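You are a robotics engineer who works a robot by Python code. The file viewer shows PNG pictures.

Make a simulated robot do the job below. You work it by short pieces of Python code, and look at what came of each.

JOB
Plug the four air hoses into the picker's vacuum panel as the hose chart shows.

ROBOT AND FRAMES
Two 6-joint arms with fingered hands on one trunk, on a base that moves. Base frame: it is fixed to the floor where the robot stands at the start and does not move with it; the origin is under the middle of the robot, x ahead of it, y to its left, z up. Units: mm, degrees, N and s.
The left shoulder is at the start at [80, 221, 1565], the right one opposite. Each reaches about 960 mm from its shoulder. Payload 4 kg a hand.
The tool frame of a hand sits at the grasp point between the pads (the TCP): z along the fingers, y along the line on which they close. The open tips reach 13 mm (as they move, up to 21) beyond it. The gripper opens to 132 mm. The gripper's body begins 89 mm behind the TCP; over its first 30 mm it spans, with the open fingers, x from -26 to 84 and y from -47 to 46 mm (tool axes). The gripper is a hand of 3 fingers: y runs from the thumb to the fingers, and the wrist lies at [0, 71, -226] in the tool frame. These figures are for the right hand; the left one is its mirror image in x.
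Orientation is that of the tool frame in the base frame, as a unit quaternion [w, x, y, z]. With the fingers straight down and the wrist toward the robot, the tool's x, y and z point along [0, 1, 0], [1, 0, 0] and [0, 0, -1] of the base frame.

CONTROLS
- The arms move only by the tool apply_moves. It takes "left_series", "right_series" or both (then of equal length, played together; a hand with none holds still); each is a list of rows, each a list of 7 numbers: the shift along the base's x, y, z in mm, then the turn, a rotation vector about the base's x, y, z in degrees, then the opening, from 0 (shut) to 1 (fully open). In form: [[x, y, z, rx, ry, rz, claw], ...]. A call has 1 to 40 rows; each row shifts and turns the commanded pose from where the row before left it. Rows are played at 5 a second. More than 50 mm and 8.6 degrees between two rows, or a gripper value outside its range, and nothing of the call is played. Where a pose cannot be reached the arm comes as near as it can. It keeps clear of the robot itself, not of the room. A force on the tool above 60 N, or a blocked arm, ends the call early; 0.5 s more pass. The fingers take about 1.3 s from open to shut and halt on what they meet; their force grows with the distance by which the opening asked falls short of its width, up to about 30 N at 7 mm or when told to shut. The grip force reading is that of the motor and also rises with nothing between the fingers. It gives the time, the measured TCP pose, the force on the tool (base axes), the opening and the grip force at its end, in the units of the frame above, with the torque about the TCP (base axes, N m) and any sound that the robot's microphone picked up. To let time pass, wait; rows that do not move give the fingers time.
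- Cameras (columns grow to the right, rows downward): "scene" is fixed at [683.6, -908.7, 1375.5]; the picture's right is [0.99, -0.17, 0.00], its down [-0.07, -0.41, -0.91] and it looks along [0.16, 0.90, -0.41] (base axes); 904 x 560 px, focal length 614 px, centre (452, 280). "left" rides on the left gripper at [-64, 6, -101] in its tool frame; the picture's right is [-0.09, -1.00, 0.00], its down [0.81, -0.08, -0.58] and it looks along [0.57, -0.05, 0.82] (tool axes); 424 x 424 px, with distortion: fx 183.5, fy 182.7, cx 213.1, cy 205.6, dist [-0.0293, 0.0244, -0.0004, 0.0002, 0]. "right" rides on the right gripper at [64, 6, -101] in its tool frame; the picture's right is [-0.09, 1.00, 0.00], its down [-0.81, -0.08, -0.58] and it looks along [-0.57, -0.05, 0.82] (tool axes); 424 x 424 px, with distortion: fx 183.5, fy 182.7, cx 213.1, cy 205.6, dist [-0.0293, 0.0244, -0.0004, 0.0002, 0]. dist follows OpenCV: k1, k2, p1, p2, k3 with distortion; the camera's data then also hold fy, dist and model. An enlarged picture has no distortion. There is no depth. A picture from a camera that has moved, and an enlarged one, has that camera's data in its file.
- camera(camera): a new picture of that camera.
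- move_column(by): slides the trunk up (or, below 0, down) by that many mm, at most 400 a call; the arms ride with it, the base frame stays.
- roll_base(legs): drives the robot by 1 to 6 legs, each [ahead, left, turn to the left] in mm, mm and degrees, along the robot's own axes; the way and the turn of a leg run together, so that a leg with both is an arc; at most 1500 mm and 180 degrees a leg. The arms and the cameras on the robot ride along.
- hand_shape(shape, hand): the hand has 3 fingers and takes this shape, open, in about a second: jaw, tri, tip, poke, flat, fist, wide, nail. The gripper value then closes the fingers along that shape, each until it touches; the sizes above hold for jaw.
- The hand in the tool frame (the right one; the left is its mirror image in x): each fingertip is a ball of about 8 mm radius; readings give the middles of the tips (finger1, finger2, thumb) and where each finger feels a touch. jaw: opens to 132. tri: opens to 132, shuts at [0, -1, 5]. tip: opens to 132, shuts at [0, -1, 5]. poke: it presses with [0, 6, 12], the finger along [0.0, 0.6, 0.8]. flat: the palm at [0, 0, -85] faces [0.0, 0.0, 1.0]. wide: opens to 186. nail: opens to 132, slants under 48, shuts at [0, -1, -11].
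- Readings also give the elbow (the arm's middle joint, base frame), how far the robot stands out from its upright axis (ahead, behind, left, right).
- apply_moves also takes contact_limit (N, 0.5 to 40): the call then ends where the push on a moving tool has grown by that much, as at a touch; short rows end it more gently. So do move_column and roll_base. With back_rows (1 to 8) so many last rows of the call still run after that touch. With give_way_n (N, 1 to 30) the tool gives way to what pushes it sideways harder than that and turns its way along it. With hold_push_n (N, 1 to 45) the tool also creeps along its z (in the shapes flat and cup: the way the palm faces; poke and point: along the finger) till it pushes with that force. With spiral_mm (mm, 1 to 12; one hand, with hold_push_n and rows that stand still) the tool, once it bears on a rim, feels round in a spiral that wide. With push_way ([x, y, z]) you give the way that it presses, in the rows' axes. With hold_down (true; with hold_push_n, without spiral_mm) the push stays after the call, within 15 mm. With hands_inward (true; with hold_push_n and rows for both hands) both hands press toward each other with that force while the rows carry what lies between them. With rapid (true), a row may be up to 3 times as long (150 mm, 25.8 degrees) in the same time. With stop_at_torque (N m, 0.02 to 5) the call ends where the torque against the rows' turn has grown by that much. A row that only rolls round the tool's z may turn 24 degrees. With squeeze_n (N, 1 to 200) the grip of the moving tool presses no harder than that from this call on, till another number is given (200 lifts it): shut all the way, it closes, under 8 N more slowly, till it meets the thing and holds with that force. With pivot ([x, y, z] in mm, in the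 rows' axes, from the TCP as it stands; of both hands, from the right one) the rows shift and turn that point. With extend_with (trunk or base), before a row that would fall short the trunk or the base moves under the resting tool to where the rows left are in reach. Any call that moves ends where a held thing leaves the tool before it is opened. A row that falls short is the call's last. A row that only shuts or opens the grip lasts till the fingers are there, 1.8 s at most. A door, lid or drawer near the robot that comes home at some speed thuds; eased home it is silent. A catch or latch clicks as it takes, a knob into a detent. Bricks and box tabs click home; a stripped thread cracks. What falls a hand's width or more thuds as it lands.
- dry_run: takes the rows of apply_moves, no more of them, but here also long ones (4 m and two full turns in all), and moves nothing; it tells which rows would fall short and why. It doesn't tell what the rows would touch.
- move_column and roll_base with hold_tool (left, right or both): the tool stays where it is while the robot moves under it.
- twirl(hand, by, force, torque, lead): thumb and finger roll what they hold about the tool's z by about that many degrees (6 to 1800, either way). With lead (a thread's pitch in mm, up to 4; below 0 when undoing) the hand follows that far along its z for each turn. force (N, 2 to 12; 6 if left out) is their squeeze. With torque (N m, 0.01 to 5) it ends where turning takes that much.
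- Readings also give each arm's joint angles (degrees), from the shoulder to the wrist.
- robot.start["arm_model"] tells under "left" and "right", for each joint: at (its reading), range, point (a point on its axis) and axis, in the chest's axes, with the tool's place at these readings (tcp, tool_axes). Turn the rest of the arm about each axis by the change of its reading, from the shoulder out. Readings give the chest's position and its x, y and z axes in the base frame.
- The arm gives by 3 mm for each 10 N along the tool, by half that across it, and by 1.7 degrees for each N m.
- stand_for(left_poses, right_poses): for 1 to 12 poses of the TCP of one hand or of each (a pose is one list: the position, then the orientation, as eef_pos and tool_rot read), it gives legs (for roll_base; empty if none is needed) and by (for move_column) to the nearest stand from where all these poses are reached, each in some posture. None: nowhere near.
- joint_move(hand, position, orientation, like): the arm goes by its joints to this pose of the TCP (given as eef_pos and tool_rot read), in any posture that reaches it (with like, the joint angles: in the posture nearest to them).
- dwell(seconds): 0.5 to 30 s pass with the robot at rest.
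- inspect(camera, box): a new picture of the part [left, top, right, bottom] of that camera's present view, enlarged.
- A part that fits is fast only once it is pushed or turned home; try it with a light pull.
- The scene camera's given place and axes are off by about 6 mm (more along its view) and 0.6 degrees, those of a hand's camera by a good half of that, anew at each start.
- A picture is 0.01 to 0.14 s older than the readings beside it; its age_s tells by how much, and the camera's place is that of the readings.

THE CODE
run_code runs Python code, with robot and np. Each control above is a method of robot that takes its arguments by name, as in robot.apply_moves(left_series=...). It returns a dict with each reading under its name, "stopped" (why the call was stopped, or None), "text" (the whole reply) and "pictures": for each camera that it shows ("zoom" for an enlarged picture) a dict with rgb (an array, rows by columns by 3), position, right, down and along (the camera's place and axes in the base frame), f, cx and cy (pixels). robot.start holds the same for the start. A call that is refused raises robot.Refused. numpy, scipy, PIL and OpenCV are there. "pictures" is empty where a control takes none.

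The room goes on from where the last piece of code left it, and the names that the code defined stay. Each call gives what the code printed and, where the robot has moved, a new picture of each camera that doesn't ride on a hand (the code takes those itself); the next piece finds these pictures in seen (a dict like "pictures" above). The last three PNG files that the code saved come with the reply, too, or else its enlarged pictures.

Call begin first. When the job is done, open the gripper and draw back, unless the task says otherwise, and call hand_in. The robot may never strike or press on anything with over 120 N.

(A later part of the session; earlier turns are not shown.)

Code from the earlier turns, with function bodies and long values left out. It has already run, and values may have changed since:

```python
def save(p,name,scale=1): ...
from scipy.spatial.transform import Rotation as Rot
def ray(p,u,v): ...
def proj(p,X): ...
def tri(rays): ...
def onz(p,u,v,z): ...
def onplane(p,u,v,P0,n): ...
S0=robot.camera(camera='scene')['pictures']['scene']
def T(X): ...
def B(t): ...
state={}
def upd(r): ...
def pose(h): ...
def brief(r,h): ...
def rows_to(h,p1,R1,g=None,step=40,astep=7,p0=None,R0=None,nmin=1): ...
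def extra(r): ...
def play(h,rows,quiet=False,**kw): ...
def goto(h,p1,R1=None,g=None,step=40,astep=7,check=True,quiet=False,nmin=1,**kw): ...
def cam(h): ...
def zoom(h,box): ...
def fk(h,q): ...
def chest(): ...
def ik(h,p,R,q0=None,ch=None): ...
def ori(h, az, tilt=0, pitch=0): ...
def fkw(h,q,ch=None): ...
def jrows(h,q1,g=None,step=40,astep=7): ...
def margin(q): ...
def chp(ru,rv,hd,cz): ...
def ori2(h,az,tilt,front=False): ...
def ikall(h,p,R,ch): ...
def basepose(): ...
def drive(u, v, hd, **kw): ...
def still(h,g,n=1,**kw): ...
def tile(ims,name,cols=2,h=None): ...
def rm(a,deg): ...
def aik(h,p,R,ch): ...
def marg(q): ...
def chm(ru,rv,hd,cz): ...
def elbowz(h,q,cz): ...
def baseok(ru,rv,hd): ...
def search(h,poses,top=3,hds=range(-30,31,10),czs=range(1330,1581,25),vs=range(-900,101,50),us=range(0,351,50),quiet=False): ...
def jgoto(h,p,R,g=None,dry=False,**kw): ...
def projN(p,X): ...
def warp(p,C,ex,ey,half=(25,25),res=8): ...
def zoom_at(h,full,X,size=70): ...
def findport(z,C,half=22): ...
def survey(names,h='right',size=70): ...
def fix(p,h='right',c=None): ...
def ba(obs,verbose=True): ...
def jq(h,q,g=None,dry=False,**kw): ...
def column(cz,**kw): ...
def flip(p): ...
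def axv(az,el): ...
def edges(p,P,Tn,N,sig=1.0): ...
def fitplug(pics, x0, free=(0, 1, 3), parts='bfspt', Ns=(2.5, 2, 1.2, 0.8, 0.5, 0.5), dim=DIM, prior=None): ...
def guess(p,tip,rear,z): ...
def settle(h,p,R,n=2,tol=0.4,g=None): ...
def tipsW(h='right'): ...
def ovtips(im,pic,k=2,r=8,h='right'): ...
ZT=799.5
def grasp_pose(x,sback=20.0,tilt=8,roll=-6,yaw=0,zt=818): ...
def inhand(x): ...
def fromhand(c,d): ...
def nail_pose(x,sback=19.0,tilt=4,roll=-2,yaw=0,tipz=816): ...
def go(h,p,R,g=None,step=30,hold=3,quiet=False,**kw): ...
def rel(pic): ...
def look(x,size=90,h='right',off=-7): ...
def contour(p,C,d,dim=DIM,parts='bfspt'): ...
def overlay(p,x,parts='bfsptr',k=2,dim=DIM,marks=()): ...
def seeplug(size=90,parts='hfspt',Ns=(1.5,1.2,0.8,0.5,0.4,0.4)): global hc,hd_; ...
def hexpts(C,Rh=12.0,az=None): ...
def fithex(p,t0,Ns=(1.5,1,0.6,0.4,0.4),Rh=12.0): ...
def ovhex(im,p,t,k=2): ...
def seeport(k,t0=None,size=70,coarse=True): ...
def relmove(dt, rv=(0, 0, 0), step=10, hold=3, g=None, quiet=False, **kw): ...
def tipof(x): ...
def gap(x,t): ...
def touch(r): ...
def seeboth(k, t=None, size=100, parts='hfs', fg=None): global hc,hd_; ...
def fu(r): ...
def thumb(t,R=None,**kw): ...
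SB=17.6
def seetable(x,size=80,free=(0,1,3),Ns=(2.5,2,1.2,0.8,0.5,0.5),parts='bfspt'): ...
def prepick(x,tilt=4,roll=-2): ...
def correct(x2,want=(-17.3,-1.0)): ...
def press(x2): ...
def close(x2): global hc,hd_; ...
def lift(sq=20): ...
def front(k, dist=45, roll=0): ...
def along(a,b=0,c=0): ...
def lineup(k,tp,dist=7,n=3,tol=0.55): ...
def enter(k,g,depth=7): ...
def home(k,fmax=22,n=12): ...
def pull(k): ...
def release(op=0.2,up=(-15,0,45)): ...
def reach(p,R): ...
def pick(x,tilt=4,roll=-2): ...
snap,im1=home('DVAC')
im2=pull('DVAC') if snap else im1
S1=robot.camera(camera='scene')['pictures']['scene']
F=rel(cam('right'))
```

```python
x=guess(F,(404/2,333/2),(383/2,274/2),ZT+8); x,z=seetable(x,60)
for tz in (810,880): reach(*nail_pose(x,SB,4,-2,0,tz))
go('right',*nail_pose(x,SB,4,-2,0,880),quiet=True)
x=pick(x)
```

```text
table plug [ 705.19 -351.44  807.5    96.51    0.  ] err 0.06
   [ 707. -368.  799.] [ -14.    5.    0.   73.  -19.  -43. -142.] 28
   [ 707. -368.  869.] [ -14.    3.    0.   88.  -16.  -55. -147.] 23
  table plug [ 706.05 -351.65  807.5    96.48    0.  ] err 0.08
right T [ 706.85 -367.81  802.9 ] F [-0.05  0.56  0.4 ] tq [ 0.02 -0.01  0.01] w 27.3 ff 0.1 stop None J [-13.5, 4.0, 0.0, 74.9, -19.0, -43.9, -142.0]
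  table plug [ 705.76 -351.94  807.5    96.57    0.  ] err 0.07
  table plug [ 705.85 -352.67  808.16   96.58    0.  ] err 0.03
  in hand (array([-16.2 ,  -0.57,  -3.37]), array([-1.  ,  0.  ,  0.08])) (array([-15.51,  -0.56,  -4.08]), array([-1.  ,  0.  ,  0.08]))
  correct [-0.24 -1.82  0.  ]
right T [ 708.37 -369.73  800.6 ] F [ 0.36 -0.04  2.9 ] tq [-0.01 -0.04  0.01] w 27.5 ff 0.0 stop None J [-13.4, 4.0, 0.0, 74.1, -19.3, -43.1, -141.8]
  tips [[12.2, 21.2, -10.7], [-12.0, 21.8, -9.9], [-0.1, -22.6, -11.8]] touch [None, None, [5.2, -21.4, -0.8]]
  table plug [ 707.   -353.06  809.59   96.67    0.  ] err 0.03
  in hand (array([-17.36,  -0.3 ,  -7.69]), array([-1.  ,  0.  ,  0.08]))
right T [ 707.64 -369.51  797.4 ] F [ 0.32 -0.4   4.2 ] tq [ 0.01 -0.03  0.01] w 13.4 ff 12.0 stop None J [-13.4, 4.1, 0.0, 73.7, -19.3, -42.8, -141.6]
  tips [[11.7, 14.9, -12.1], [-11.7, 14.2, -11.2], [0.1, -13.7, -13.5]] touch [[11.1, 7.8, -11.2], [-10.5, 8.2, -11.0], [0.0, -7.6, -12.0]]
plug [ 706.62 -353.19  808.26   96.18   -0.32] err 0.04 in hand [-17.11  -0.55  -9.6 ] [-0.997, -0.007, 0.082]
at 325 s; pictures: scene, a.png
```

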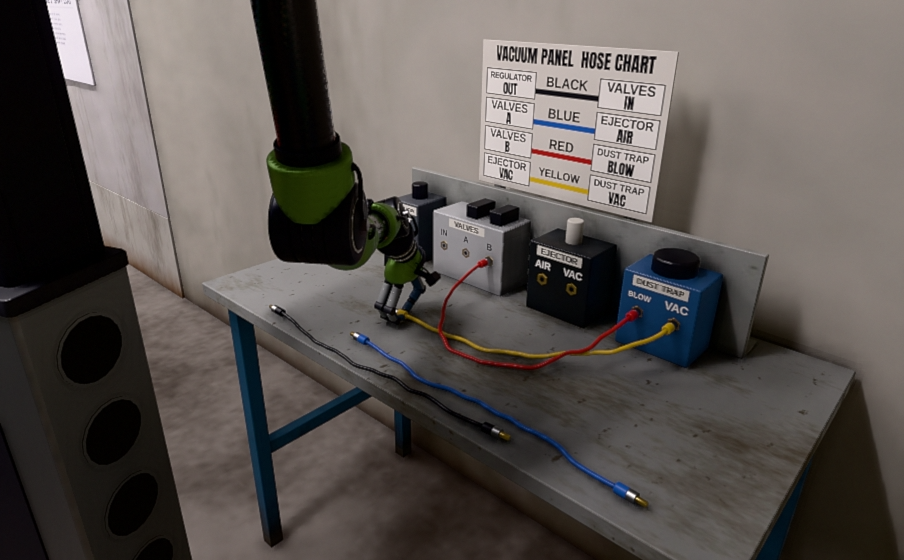

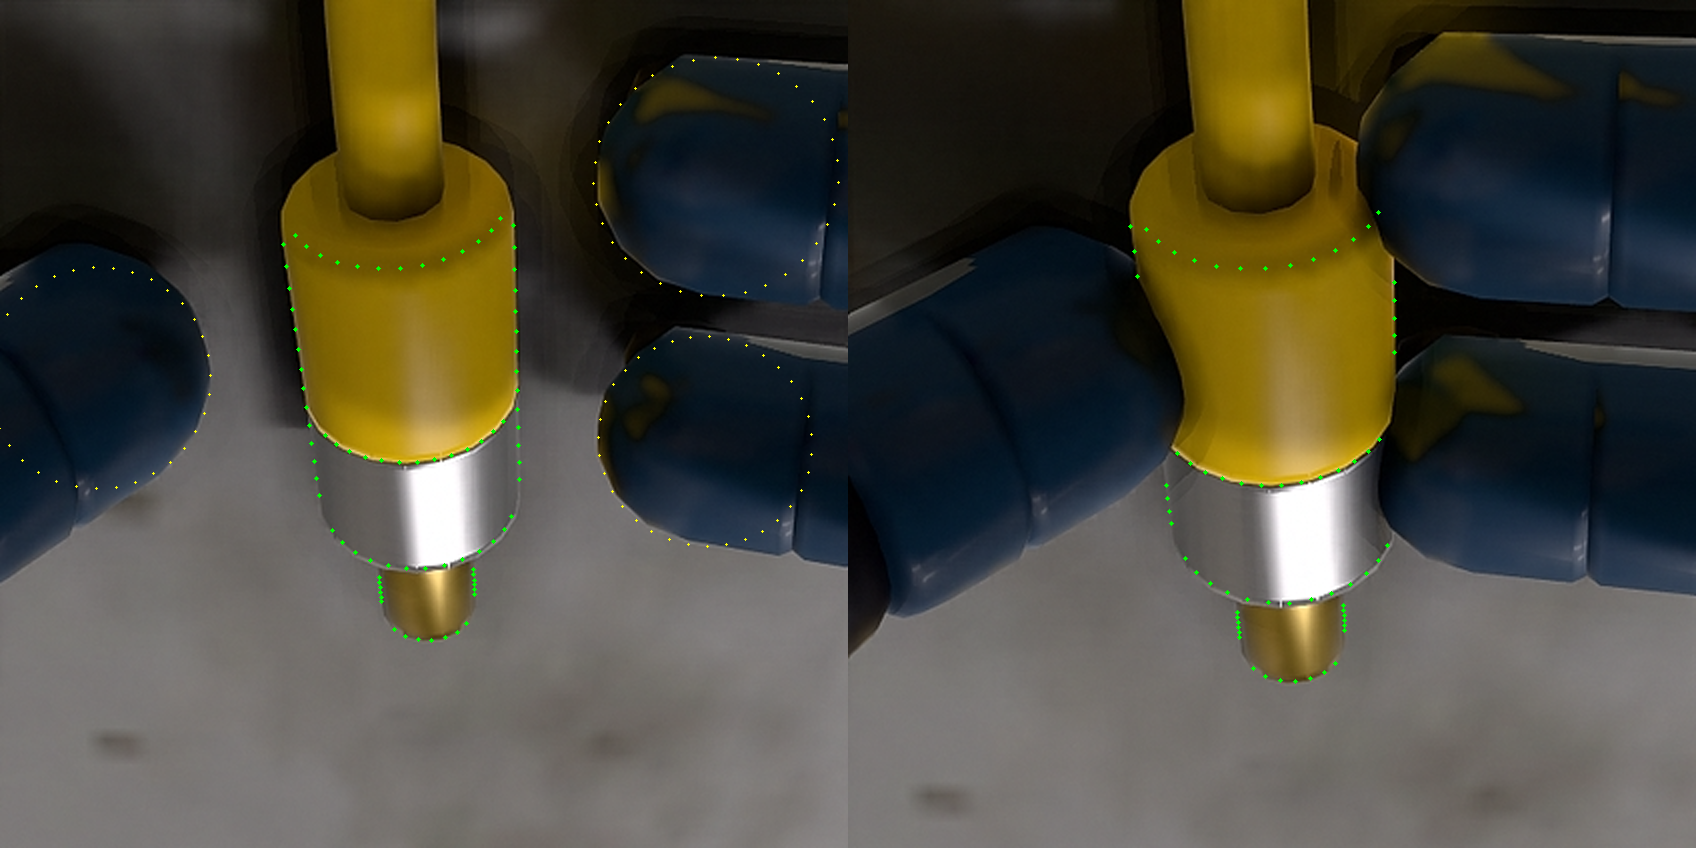

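```python
x,z,full=lift()
path=[((620,-400,870),100),((560,-480,920),105),((540,-550,950),95),((600,-600,970),50),((700,-620,960),15),((790,-632,900),0)]
for t,az in path: reach(B(t),ori('right',az,3))
```

```text
right T [ 707.18 -369.91  826.8 ] F [-0.33 -0.24 -0.4 ] tq [-0.01  0.01  0.01] w 13.0 ff 19.9 stop None J [-13.3, 2.8, 0.0, 80.2, -17.5, -47.7, -144.2]
  tips [[11.7, 14.9, -12.1], [-12.3, 12.6, -11.0], [0.1, -13.7, -13.5]] touch [[10.9, 7.6, -12.1], [-11.4, 7.6, -9.7], [0.5, -8.3, -11.9]]
plug [ 706.28 -352.74  836.47   96.13   -0.66] err 0.04 in hand [-17.85  -0.8   -8.35] [-0.996, -0.008, 0.088]
   [ 620. -400.  870.] [ -18.  -12.    0.  102.  -19.  -54. -145.] 25
   [ 560. -480.  920.] [  -9.  -27.    0.  122.   -8.  -55. -163.] 7
   [ 540. -550.  950.] [   5.  -35.    0.  131.   -5.  -56. -168.] 2
   [ 600. -600.  970.] [   8.  -23.    0.  128.  -29.  -77. -128.] 17
   [ 700. -620.  960.] [  11.   -3.    0.  108.  -40.  -96. -103.] 19
   [ 790. -632.  900.] [ 14.  13.   0.  79. -40. -93. -85.] 22
at 327 s; pictures: scene, 560_zoom.png
```

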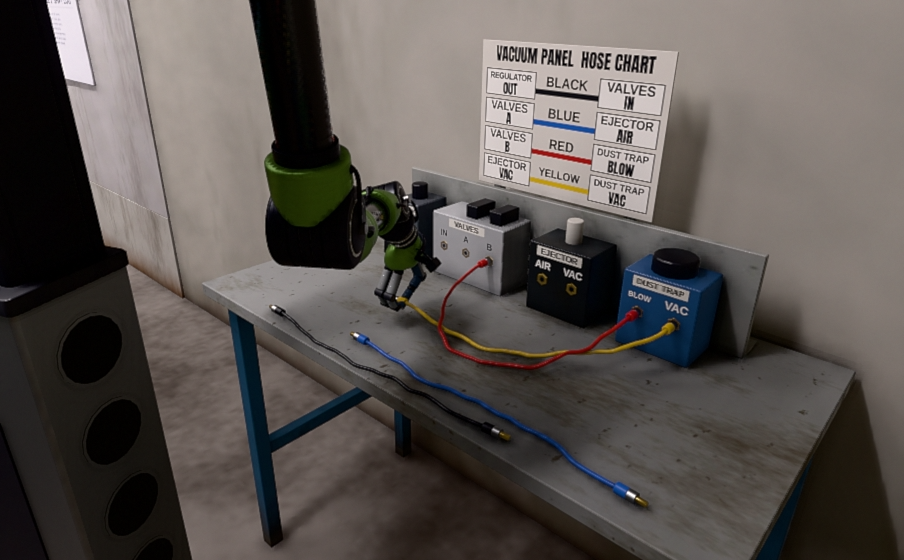

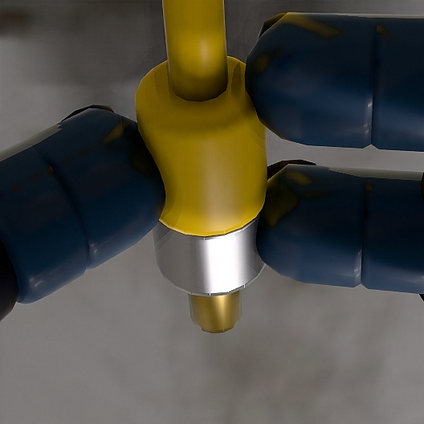

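```python
for t,az in [((630,-415,865),100),((565,-480,905),98),((545,-545,935),85)]:
    r=go('right',B(t),ori('right',az,3),step=14,hold=2)
F=rel(cam('right')); tile([overlay(F,None)],'a.png',cols=1)
```

```text
right T [ 630.62 -415.71  867.3 ] F [0.4  0.32 0.2 ] tq [ 0.01  0.02 -0.01] w 13.0 ff 19.7 stop None J [-14.9, -12.5, 0.0, 102.3, -17.0, -53.0, -148.7]
right T [ 565.15 -477.09  904.1 ] F [-0.13 -0.93 -0.7 ] tq [0.01 0.02 0.02] w 13.0 ff 20.2 stop None J [-11.2, -26.3, 0.0, 118.8, -14.9, -55.2, -151.5]
right T [ 545.35 -547.67  933.1 ] F [0.72 0.7  0.  ] tq [-0.04 -0.03 -0.03] w 12.9 ff 19.9 stop None J [0.6, -34.2, 0.0, 127.9, -15.6, -56.3, -150.3]
at 333 s; pictures: scene, a.png
```

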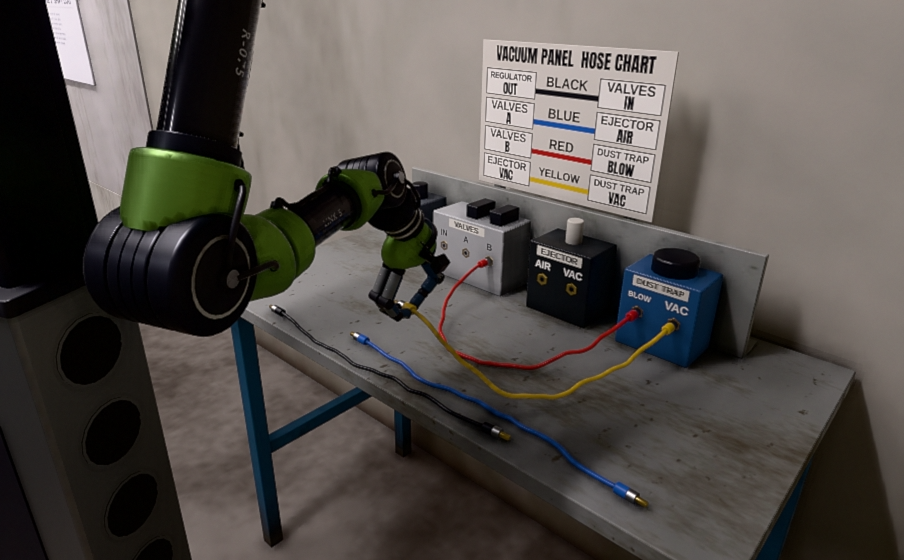

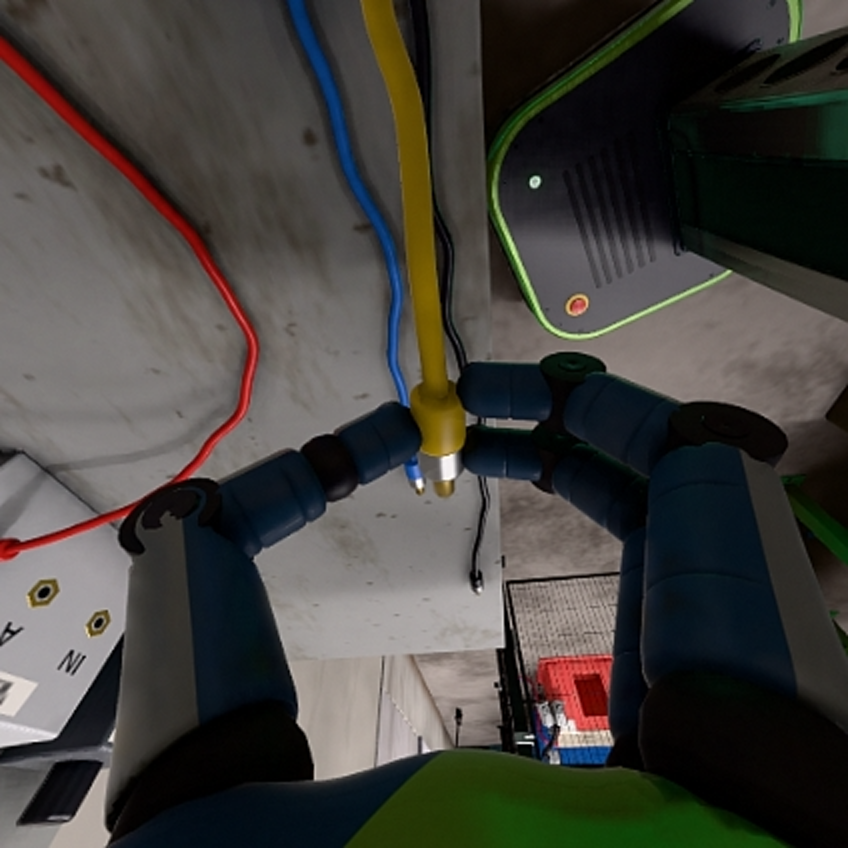

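```python
for t,az in [((640,-570,975),55),((740,-610,960),20),((800,-630,900),0)]:
    r=go('right',B(t),ori('right',az,3),step=16,hold=2,quiet=True)
go('right',*front('EVAC',35,0),step=12)
x,z,full=seeplug(); tp,zp=seeport('EVAC'); print(gap(x,tp))
tile([overlay(full,None),ovhex(overlay(zp,x,'fspt'),zp,tp)],'a.png')
```

```text
right T [ 837.81 -628.2   864.8 ] F [-0.12 -0.29 -0.4 ] tq [ 0.01  0.01 -0.01] w 12.2 ff 20.3 stop None J [14.2, 22.3, 0.0, 60.3, -40.0, -86.3, -78.4]
plug [ 854.1  -629.41  874.2    -1.26   -2.65] err 0.04 in hand [-16.74  -0.94  -8.59] [-0.995, -0.005, 0.095]
port EVAC [ 903.83 -632.8   876.72] err 0.02
[34.83 -2.09  3.21]
at 341 s; pictures: scene, a.png
```

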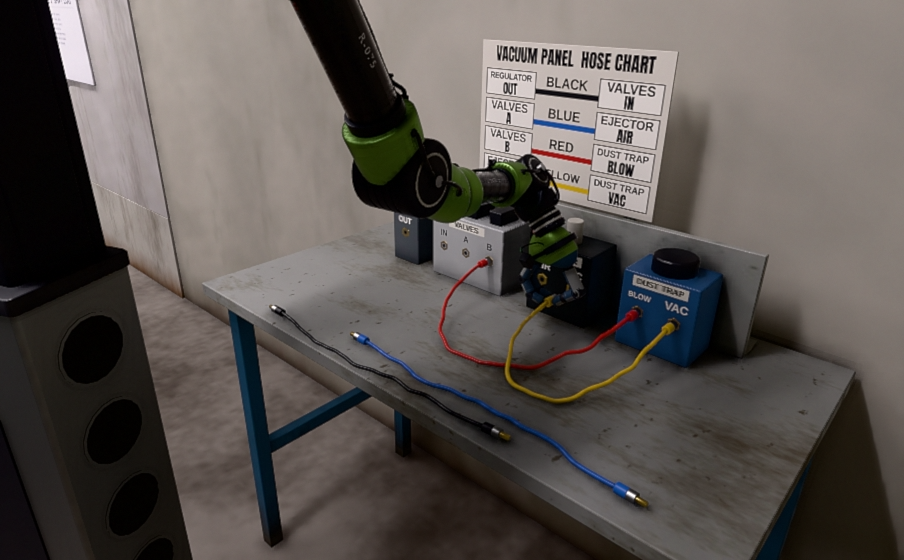

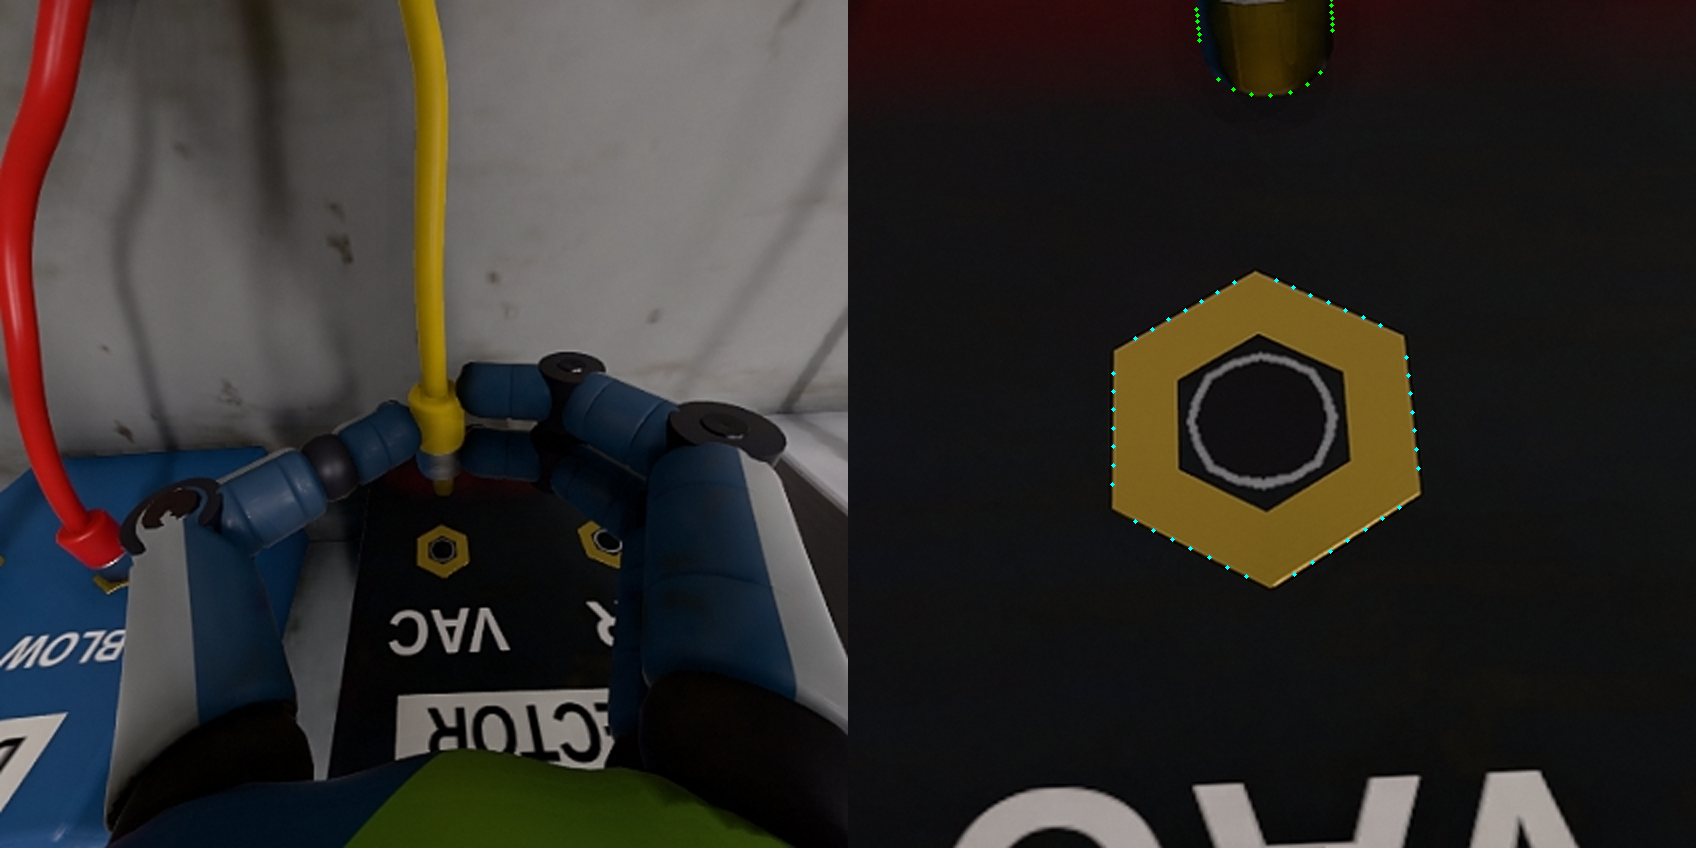

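```python
relmove([0,0,0],rv=(0,-2,0),quiet=True)
x,z,full=seeplug(); tp,zp=seeport('EVAC')
tp,im1,g=lineup('EVAC',tp)
im2=enter('EVAC',g)
tile([im1,im2],'a.png')
```

```text
plug [ 855.31 -629.51  876.45   -1.39   -0.47] err 0.04 in hand [-16.7   -0.95  -8.63] [-0.995, -0.006, 0.095]
port EVAC [ 904.8  -634.38  877.07] err 0.02
port EVAC [ 905.17 -633.71  877.27] err 0.01
  gap [ 6.79 -0.57 -0.76]
port EVAC [ 903.92 -633.74  876.35] err 0.03
  gap [ 6.42 -0.32  0.72]
port EVAC [ 902.96 -635.18  876.21] err 0.02
  gap [ 9.11 -0.3  -0.41]
right T [ 879.53 -632.15  866.4 ] F [-3.67  0.6  -0.3 ] tq [ 0.   -0.03  0.  ] w 11.6 ff 20.0 stop None J [14.9, 29.2, 0.0, 49.6, -40.9, -81.5, -75.1]
right T [ 879.75 -632.2   866.4 ] F [-4.89 -0.07  0.8 ] tq [-0.   -0.04  0.01] w 11.6 ff 20.0 stop None J [14.9, 29.2, 0.0, 49.6, -40.9, -81.4, -75.1]
  tips [[11.4, 12.8, -12.6], [-12.3, 12.6, -11.0], [-0.6, -13.0, -12.4]] touch [[11.8, 7.3, -12.5], [-11.0, 8.7, -9.0], [0.0, -8.0, -11.5]]
  plug az/el [-0.99 -0.7 ] in hand [-16.44  -0.74  -8.36] face gap 9.1 err 0.03
at 349 s; pictures: scene, a.png
```

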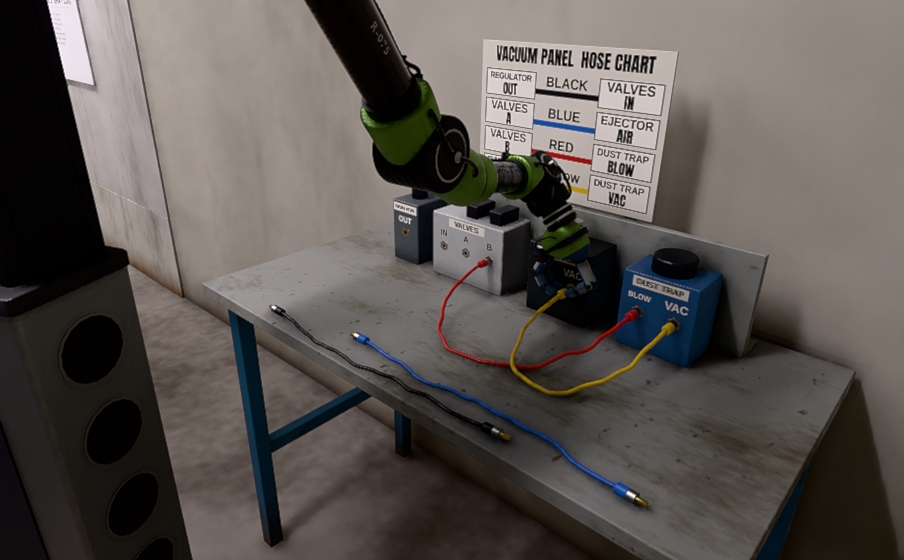

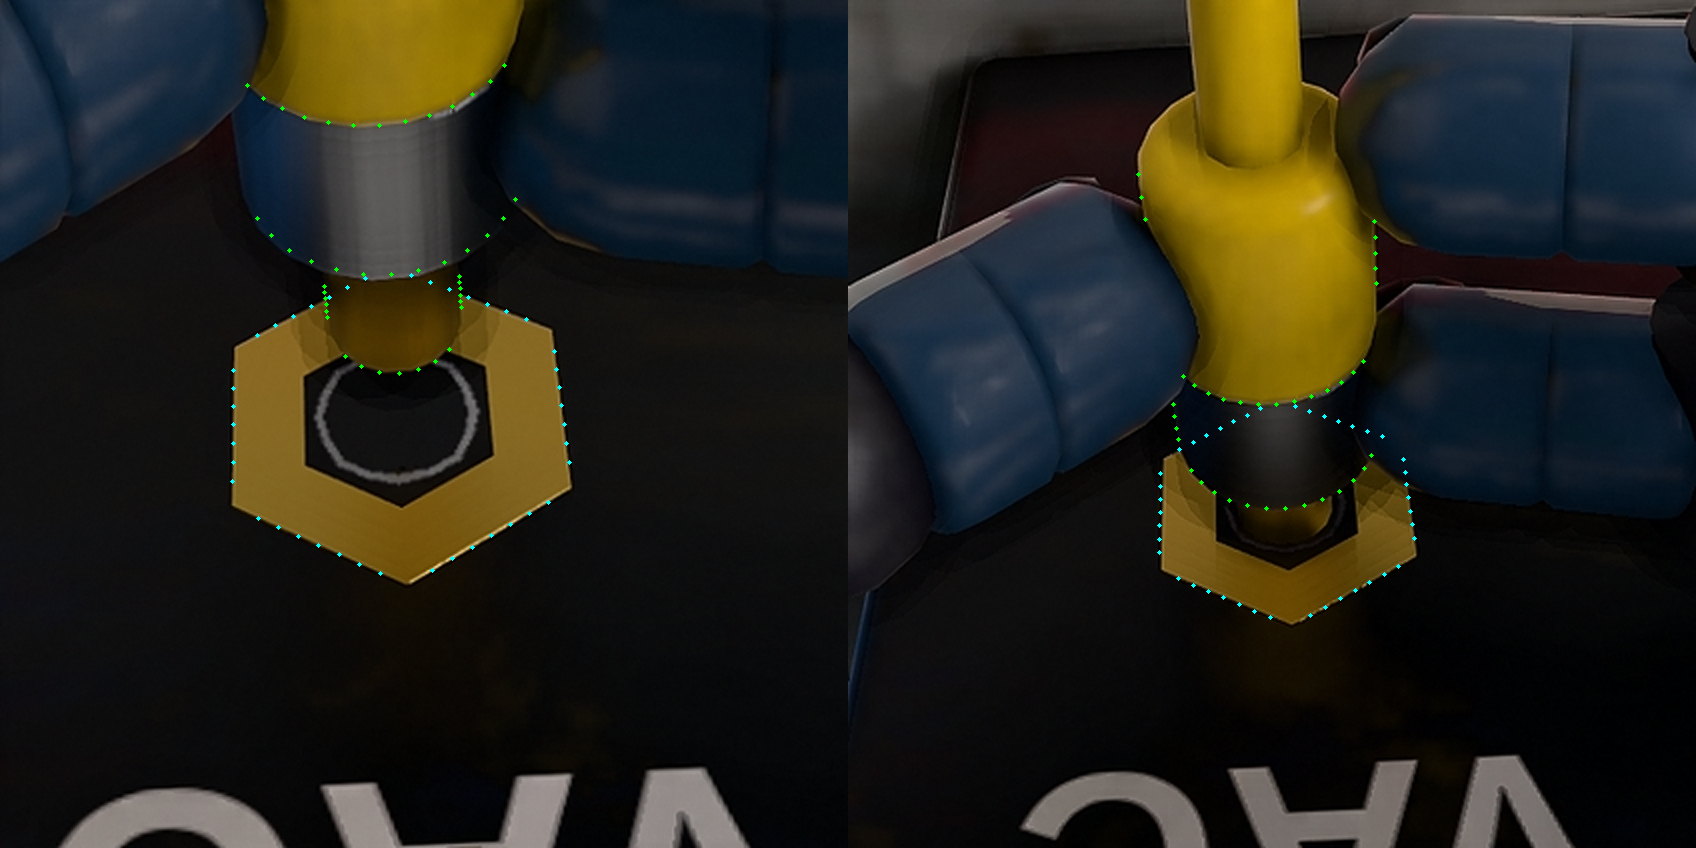

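```python
snap,im1=home('EVAC'); print(snap)
im2=pull('EVAC') if snap else im1
tile([im1,im2],'a.png')
```

```text
F [-2.33 -0.13 -0.2 ] 19.9  F [-5.38  0.59  1.  ] 19.8  F [-8.67  0.87  0.1 ] 20.0  F [-9.85 -0.22  1.3 ] 20.2  F [-12.09   0.22   2.  ] 20.2  ! heard: snap
  F [-11.03  -0.54  -0.4 ] 20.3
right T [ 889.53 -632.84  866.5 ] F [-12.32   0.41   1.7 ] tq [ 0.02 -0.23  0.04] w 11.6 ff 19.8 stop None J [15.0, 32.4, 0.0, 43.7, -41.2, -79.5, -73.5]
  plug az/el [-1.97  1.15] in hand [-15.63  -1.14  -9.22] face gap -0.1 err 0.03
True
-9.8 -9.5 -5.0 -2.5 1.2 1.5 4.9 
  plug az/el [-1.7   0.66] in hand [-16.65  -1.16  -8.65] face gap -0.3 err 0.03
at 364 s; pictures: scene, a.png
```

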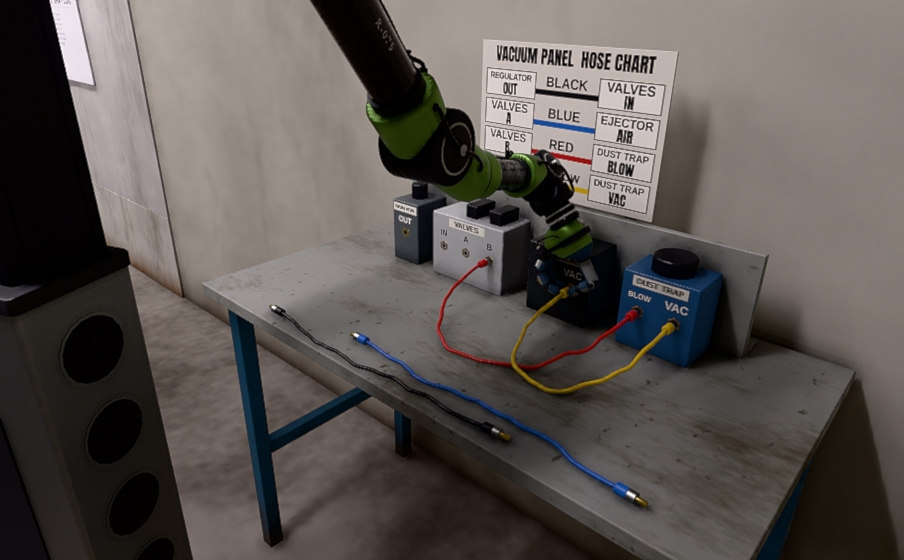

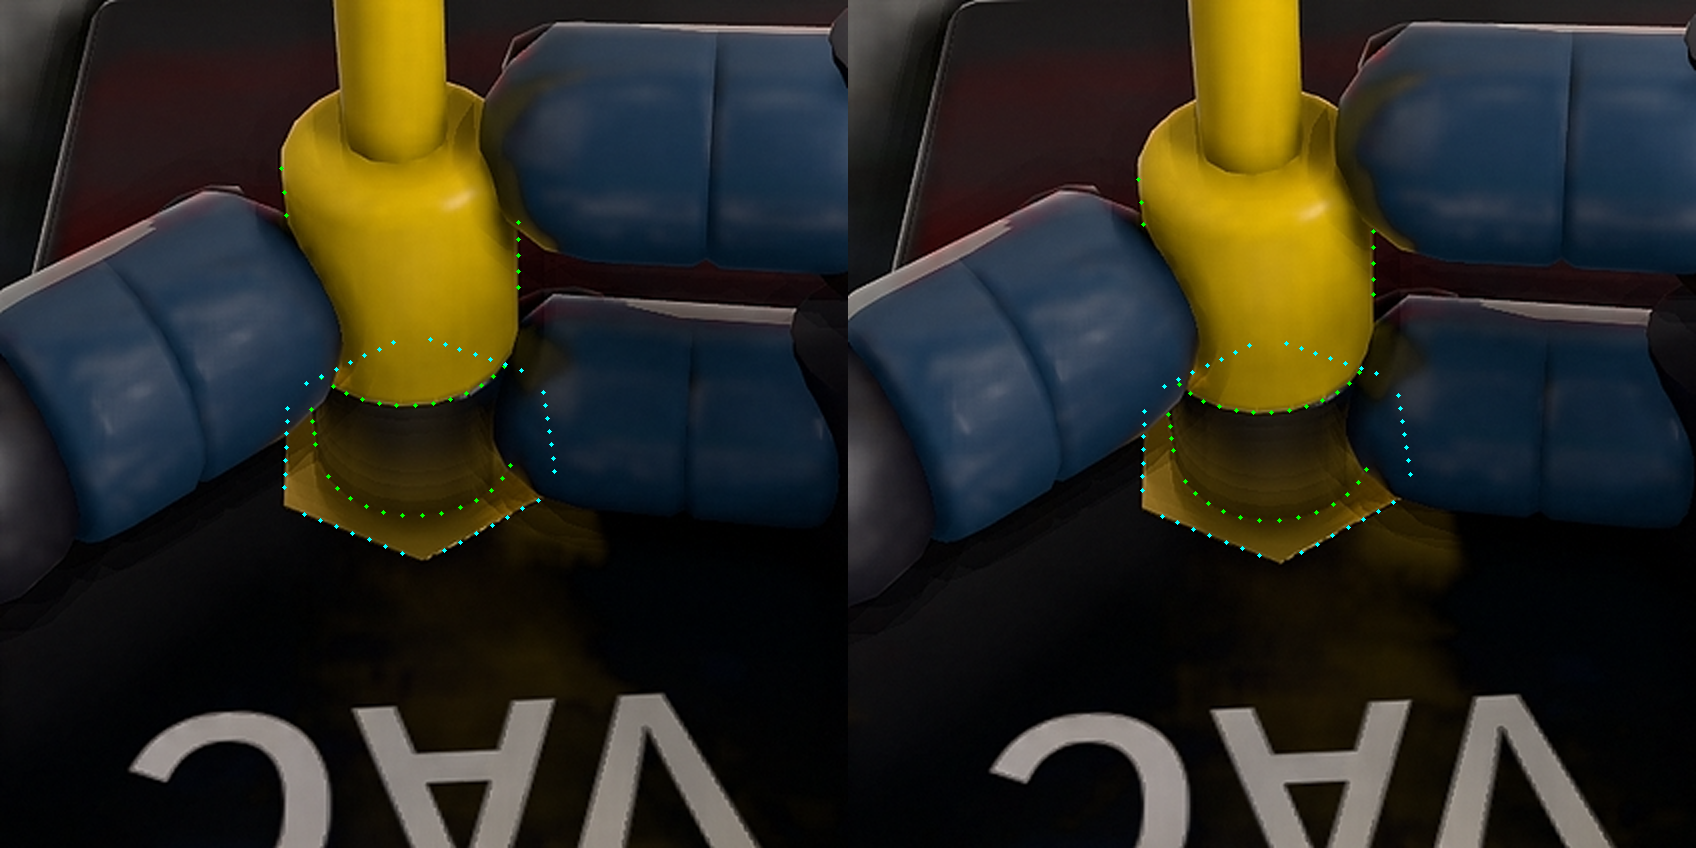

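```python
release(0.2); relmove([-70,0,60],step=25,hold=2)
def ori3(az,tl,roll=0): return ori('right',az,tl)*Rot.from_euler('x',roll,degrees=True)
def search2(poses,top=6,hds=range(-30,31,10),czs=range(1380,1581,25),vs=range(-700,-100,25),us=range(100,351,25)):
    P=[(B(t),ori3(*o).as_matrix()) for t,o in poses]; res=[]
    for ru in us:
      for rv in vs:
        for hd in hds:
          if not baseok(ru,rv,hd): continue
          for cz in czs:
            ch=chm(ru,rv,hd,cz); m=99;qs=[]
            for p,R in P:
                s=aik('right',p,R,ch)
                if not s: m=-99;break
                m=min(m,marg(s[0]));qs.append(s[0])
                if m<0:break
            if m>0: res.append((min(m,22)-0.03*abs(hd)-ru*0.01,ru,rv,hd,cz,qs))
    res.sort(key=lambda x:-x[0])
    for x in res[:top]: print(' ',round(x[0]),x[1:5],[q[[0,1,3,4,5,6]].round().astype(int).tolist() for q in x[5]])
search2([((545,-920,798),(-88,4,-2)),((560,-900,880),(-85,4,0)),((650,-720,1000),(-50,10,0)),((760,-590,980),(-10,5,5)),((890,-565,866),(0,4,15))])
```

```text
right T [ 887.74 -631.86  867.1 ] F [-0.26 -0.31  0.3 ] tq [-0.02 -0.04  0.03] w 25.3 ff 0.2 stop None J [14.9, 31.2, 0.0, 46.3, -41.0, -80.5, -74.2]
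  tips [[12.4, 21.3, -10.5], [-12.4, 21.1, -10.1], [0.7, -22.4, -11.9]] touch None
right T [ 868.56 -633.25  911.1 ] F [-0.14 -0.01 -0.4 ] tq [0.02 0.01 0.  ] w 26.4 ff 0.1 stop None J [14.7, 24.7, 0.0, 64.3, -40.3, -89.3, -81.6]
right T [ 797.94 -633.4   972.7 ] F [-1.11 -0.24 -0.2 ] tq [-0.01 -0.   -0.01] w 26.4 ff 0.3 stop None J [14.1, 13.3, 0.0, 91.2, -41.4, -101.4, -91.2]
  8 (275, -300, 20, 1555) [[87, 22, 39, -38, -77, -53], [83, 12, 69, -38, -94, -65], [53, -12, 115, -42, -103, -80], [23, -8, 107, -46, -98, -88], [15, 15, 57, -56, -82, -69]]
  8 (300, -350, 20, 1580) [[87, 13, 48, -38, -76, -53], [83, 4, 75, -38, -92, -63], [47, -20, 117, -42, -103, -71], [14, -12, 106, -45, -101, -79], [8, 14, 54, -54, -85, -62]]
  8 (300, -325, 20, 1580) [[88, 18, 40, -39, -74, -53], [84, 7, 70, -39, -91, -64], [51, -18, 116, -42, -101, -75], [19, -12, 107, -45, -98, -82], [11, 14, 55, -55, -83, -64]]
  8 (300, -325, 20, 1555) [[88, 14, 51, -38, -79, -57], [84, 6, 76, -39, -94, -67], [51, -17, 120, -42, -104, -78], [19, -12, 111, -46, -101, -85], [11, 11, 63, -55, -86, -69]]
  7 (275, -275, 20, 1530) [[88, 24, 41, -38, -79, -56], [84, 15, 69, -39, -95, -68], [57, -9, 117, -43, -104, -85], [27, -7, 111, -46, -98, -94], [18, 13, 64, -56, -83, -75]]
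  7 (275, -325, 20, 1580) [[85, 21, 35, -38, -74, -49], [81, 9, 68, -38, -92, -61], [49, -14, 113, -42, -103, -73], [19, -8, 103, -46, -98, -82], [12, 19, 47, -56, -81, -62]]
at 371 s; pictures: scene
```

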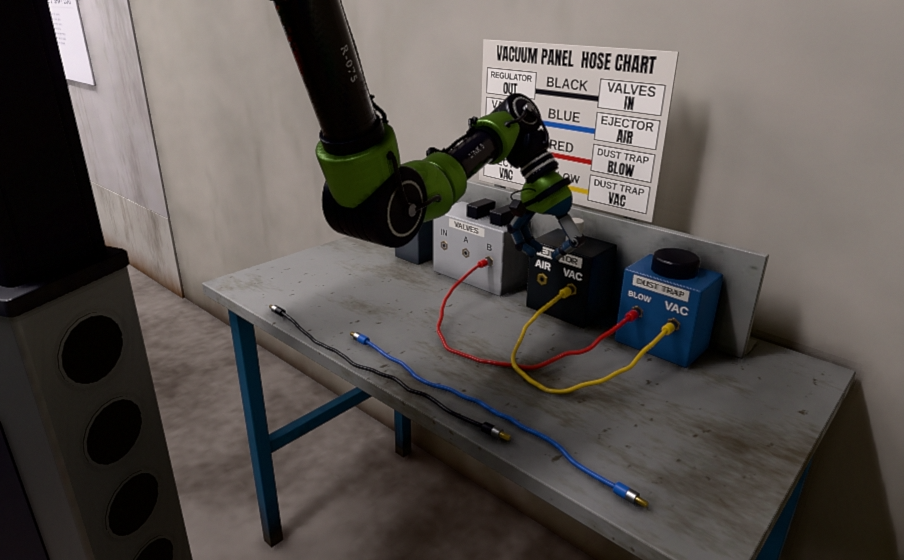

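```python
column(1570)
q=aik('right',B([560,-890,930]),ori('right',-70,12),chm(295,-340,15,1570))[0]; print(q)
jq('right',q)
drive(295,-340,15); brief(state,'right')
F=rel(cam('right')); tile([overlay(F,None)],'a.png',cols=1)
```

```text
chest [404.8, -217.4, 1569.7] None []
[ 72.99  -6.03   0.    95.   -41.67 -88.03 -72.49]
path [[799, -635, 1036], [761, -739, 1009], [701, -828, 984], [623, -895, 962], [535, -939, 941], [474, -954, 929]]
right T [ 475.49 -952.34  930.5 ] F [-0.77 -0.14 -0.1 ] tq [-0.01 -0.02 -0.02] w 26.4 ff 0.0 stop None J [73.5, -6.5, 0.0, 96.0, -41.2, -87.7, -73.1]
base [ 299.2 -335.8   14.8] None []
right T [ 561.06 -886.3   930.2 ] F [ 0.28  0.02 -0.2 ] tq [-0.    0.01 -0.05] w 26.4 ff 0.0 stop None J [73.5, -6.4, 0.0, 96.0, -41.2, -88.0, -73.1]
at 378 s; pictures: scene, a.png
```

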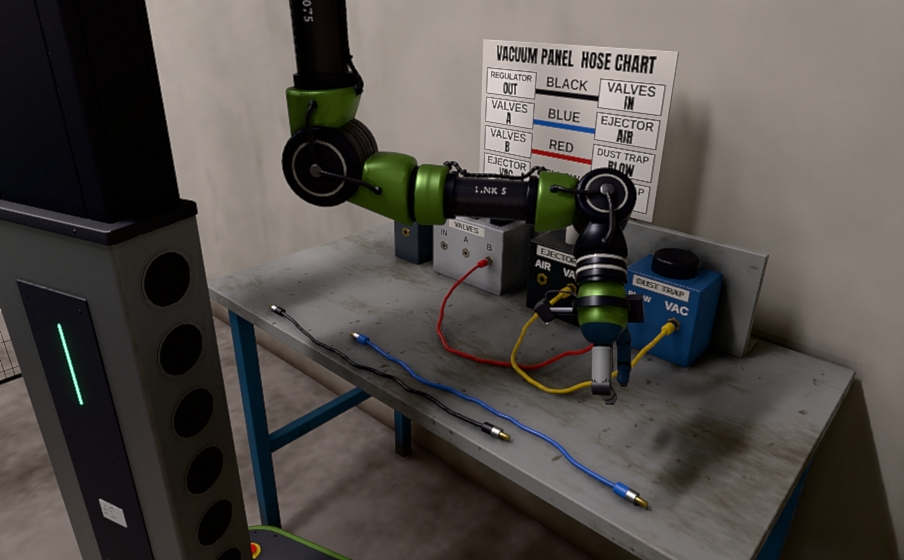

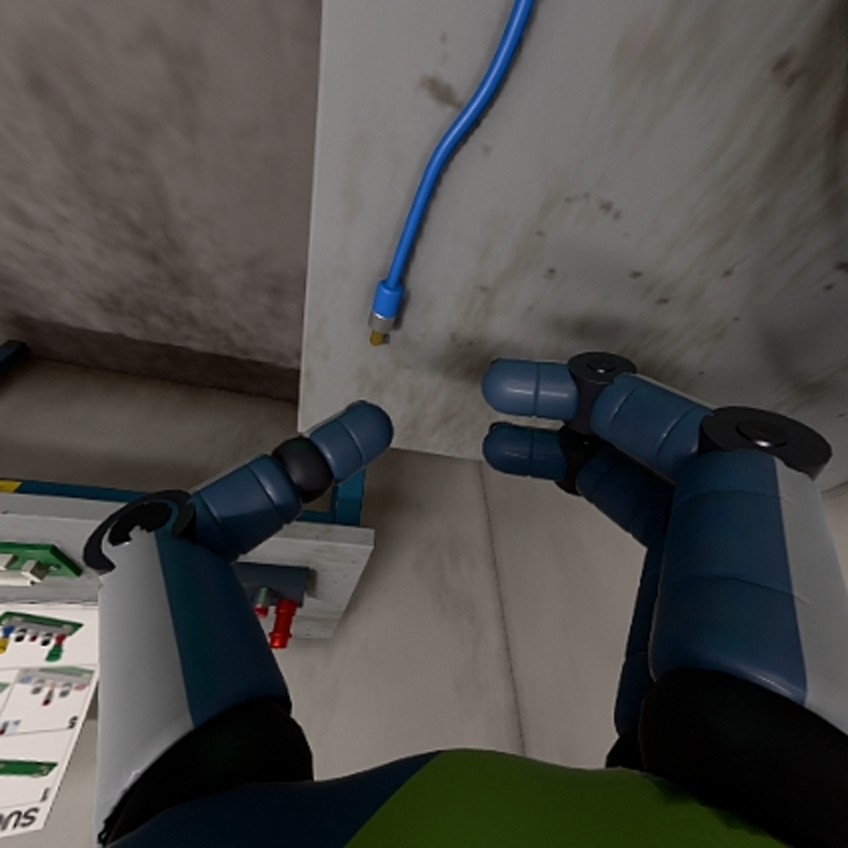

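```python
x=guess(F,(376/2,344/2),(390/2,286/2),ZT+8); x,z=seetable(x,60)
for tz in (810,880): reach(*nail_pose(x,SB,4,-2,0,tz))
go('right',*nail_pose(x,SB,4,-2,0,880),quiet=True)
x=pick(x)
```

```text
table plug [ 544.25 -943.62  807.5   -93.39    0.  ] err 0.06
   [ 546. -927.  799.] [ 80.  15.   0.  47. -35. -81. -49.] 20
   [ 546. -927.  869.] [ 80.   9.   0.  69. -35. -94. -58.] 20
  table plug [ 543.98 -942.77  807.5   -93.73    0.  ] err 0.06
right T [ 545.32 -925.44  805.8 ] F [-0.92 -0.01 -0.1 ] tq [-0.03 -0.02 -0.04] w 27.6 ff 0.1 stop None J [80.3, 14.0, 0.0, 50.8, -35.2, -83.1, -50.7]
  table plug [ 543.88 -942.22  807.5   -93.55    0.  ] err 0.05
  table plug [ 543.92 -941.56  808.18  -93.57    0.  ] err 0.03
  in hand (array([-16.92,  -0.43,  -0.54]), array([-1.  , -0.01,  0.07])) (array([-16.31,  -0.42,  -1.26]), array([-1.  , -0.01,  0.07]))
  correct [0.64 0.96 0.  ]
right T [ 544.45 -925.23  798.7 ] F [ 0.58 -0.09  4.2 ] tq [0.04 0.07 0.01] w 27.9 ff 0.0 stop None J [80.4, 14.9, 0.0, 48.0, -35.0, -81.5, -49.5]
  tips [[12.5, 21.7, -11.1], [-11.8, 21.9, -10.6], [0.7, -21.8, -12.6]] touch [None, None, [5.0, -21.2, -2.5]]
  table plug [ 543.07 -941.75  808.36  -93.6     0.  ] err 0.03
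  in hand (array([-17.23,   0.02,  -8.44]), array([-1.  , -0.  ,  0.07]))
right T [ 545.21 -925.73  797.5 ] F [0.5  0.75 2.6 ] tq [0.03 0.01 0.  ] w 13.1 ff 12.2 stop None J [80.4, 15.0, 0.0, 47.6, -35.1, -81.2, -49.3]
  tips [[12.9, 13.7, -12.4], [-12.6, 14.3, -11.1], [-0.3, -13.6, -14.2]] touch [[9.8, 8.4, -10.9], [-11.6, 7.6, -9.2], [0.4, -7.9, -11.9]]
plug [ 543.07 -942.51  808.45  -94.01    0.02] err 0.07 in hand [-17.63  -0.7   -9.74] [-0.997, -0.01, 0.072]
at 390 s; pictures: scene, a.png
```

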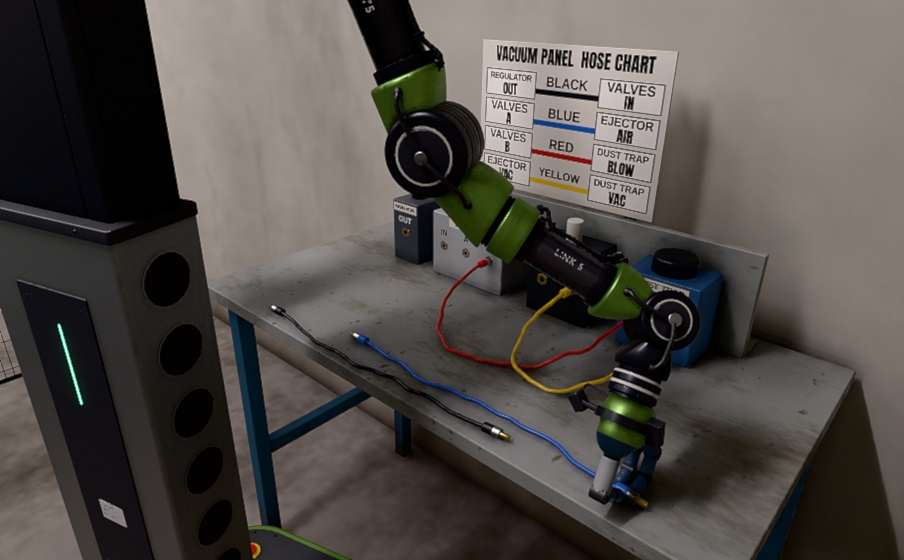

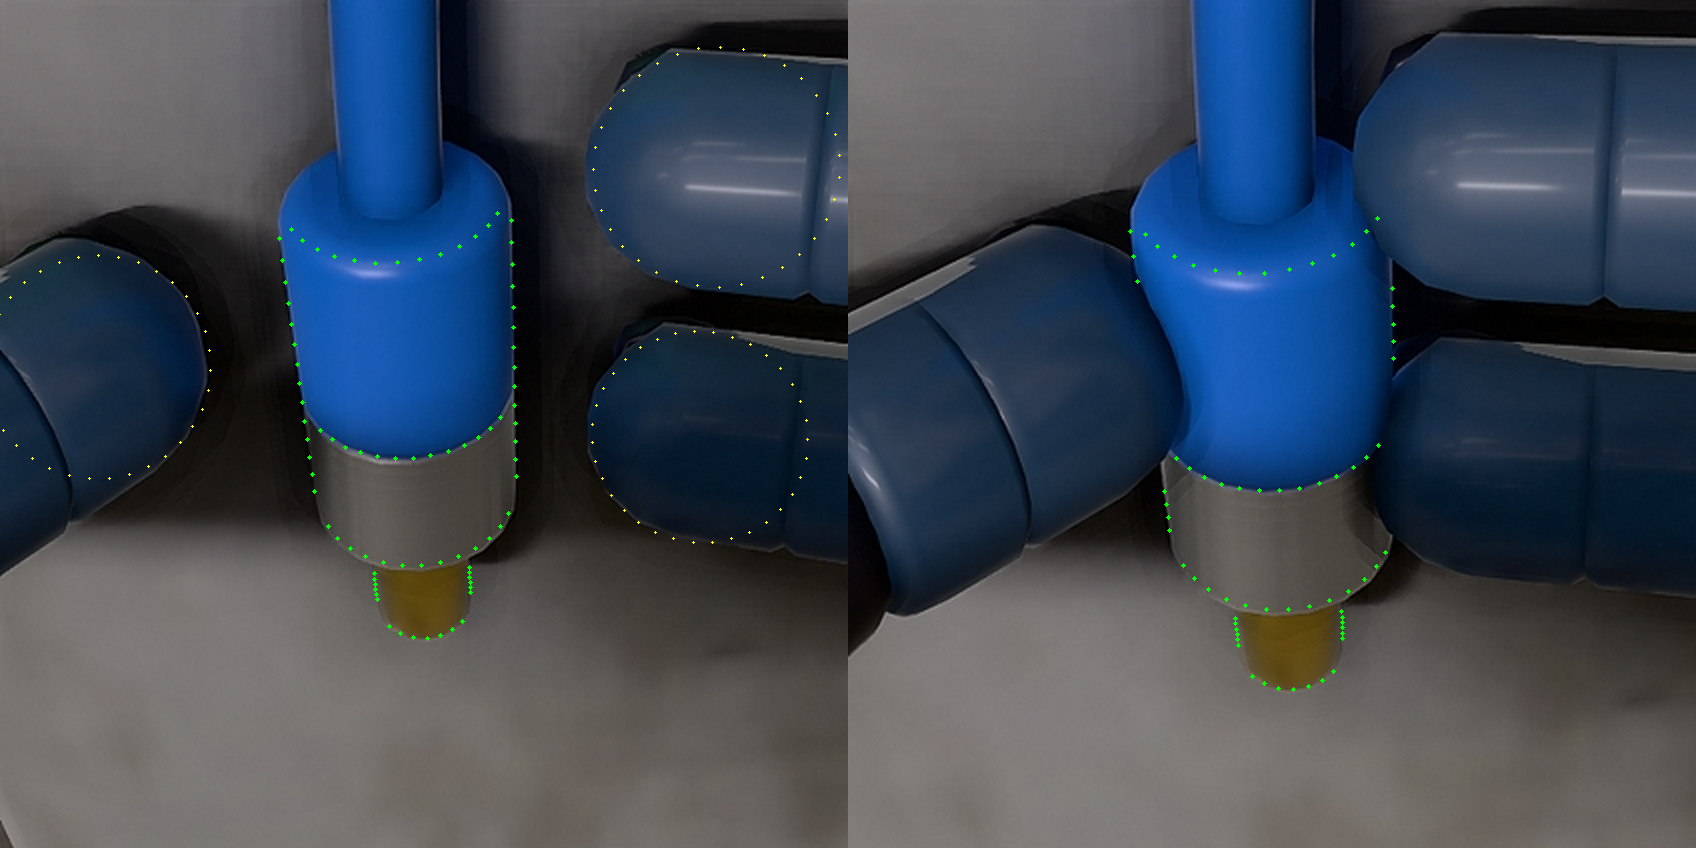

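```python
x,z,full=lift()
path=[((590,-885,900),(-85,12,0)),((690,-800,975),(-65,20,0)),((780,-690,990),(-45,20,0)),((810,-600,950),(-22,12,8))]
for t,o in path: reach(B(t),ori3(*o))
for t,o in path: r=go('right',B(t),ori3(*o),step=16,hold=2)
F=rel(cam('right')); tile([overlay(F,None)],'a.png',cols=1)
```

```text
right T [ 544.05 -926.33  828.8 ] F [ 0.2  -0.69 -0.1 ] tq [-0.    0.01 -0.01] w 12.6 ff 20.4 stop None J [80.5, 11.4, 0.0, 58.4, -34.7, -87.1, -53.5]
  tips [[12.6, 13.5, -12.0], [-12.2, 12.6, -12.8], [-0.3, -13.6, -14.2]] touch [[9.8, 7.7, -11.6], [-10.2, 8.1, -10.8], [0.2, -7.6, -12.0]]
plug [ 541.63 -942.94  839.32  -94.48   -0.81] err 0.03 in hand [-17.45  -1.01  -9.33] [-0.996, -0.018, 0.086]
   [ 590. -885.  900.] [ 68.   0.   0.  83. -40. -97. -54.] 18
   [ 690. -800.  975.] [  45.   -7.    0.  102.  -44. -103.  -55.] 12
   [ 780. -690.  990.] [  24.   -5.    0.  103.  -44. -105.  -56.] 10
   [ 810. -600.  950.] [   8.   -0.    0.   91.  -48. -104.  -63.] 11
right T [ 589.83 -883.28  899.1 ] F [-0.66  0.3   0.4 ] tq [-0.01 -0.02  0.  ] w 12.5 ff 20.2 stop None J [68.4, 0.0, 0.0, 84.1, -39.4, -96.9, -54.5]
right T [ 691.86 -800.11  973.1 ] F [-0.09  0.21 -0.7 ] tq [-0.01 -0.01  0.01] w 12.5 ff 19.9 stop None J [45.5, -7.3, 0.0, 102.7, -43.9, -102.2, -55.8]
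right T [ 779.09 -692.11  991.8 ] F [-0.6  -0.41 -0.4 ] tq [0.01 0.01 0.01] w 12.5 ff 19.9 stop None J [24.1, -5.9, 0.0, 104.2, -44.6, -105.3, -56.2]
right T [ 808.4  -597.91  949.2 ] F [-0.04 -0.36 -1.2 ] tq [-0.05  0.02  0.05] w 12.3 ff 21.0 stop None J [8.3, -1.0, 0.0, 91.7, -47.7, -103.9, -63.0]
at 401 s; pictures: scene, a.png
```

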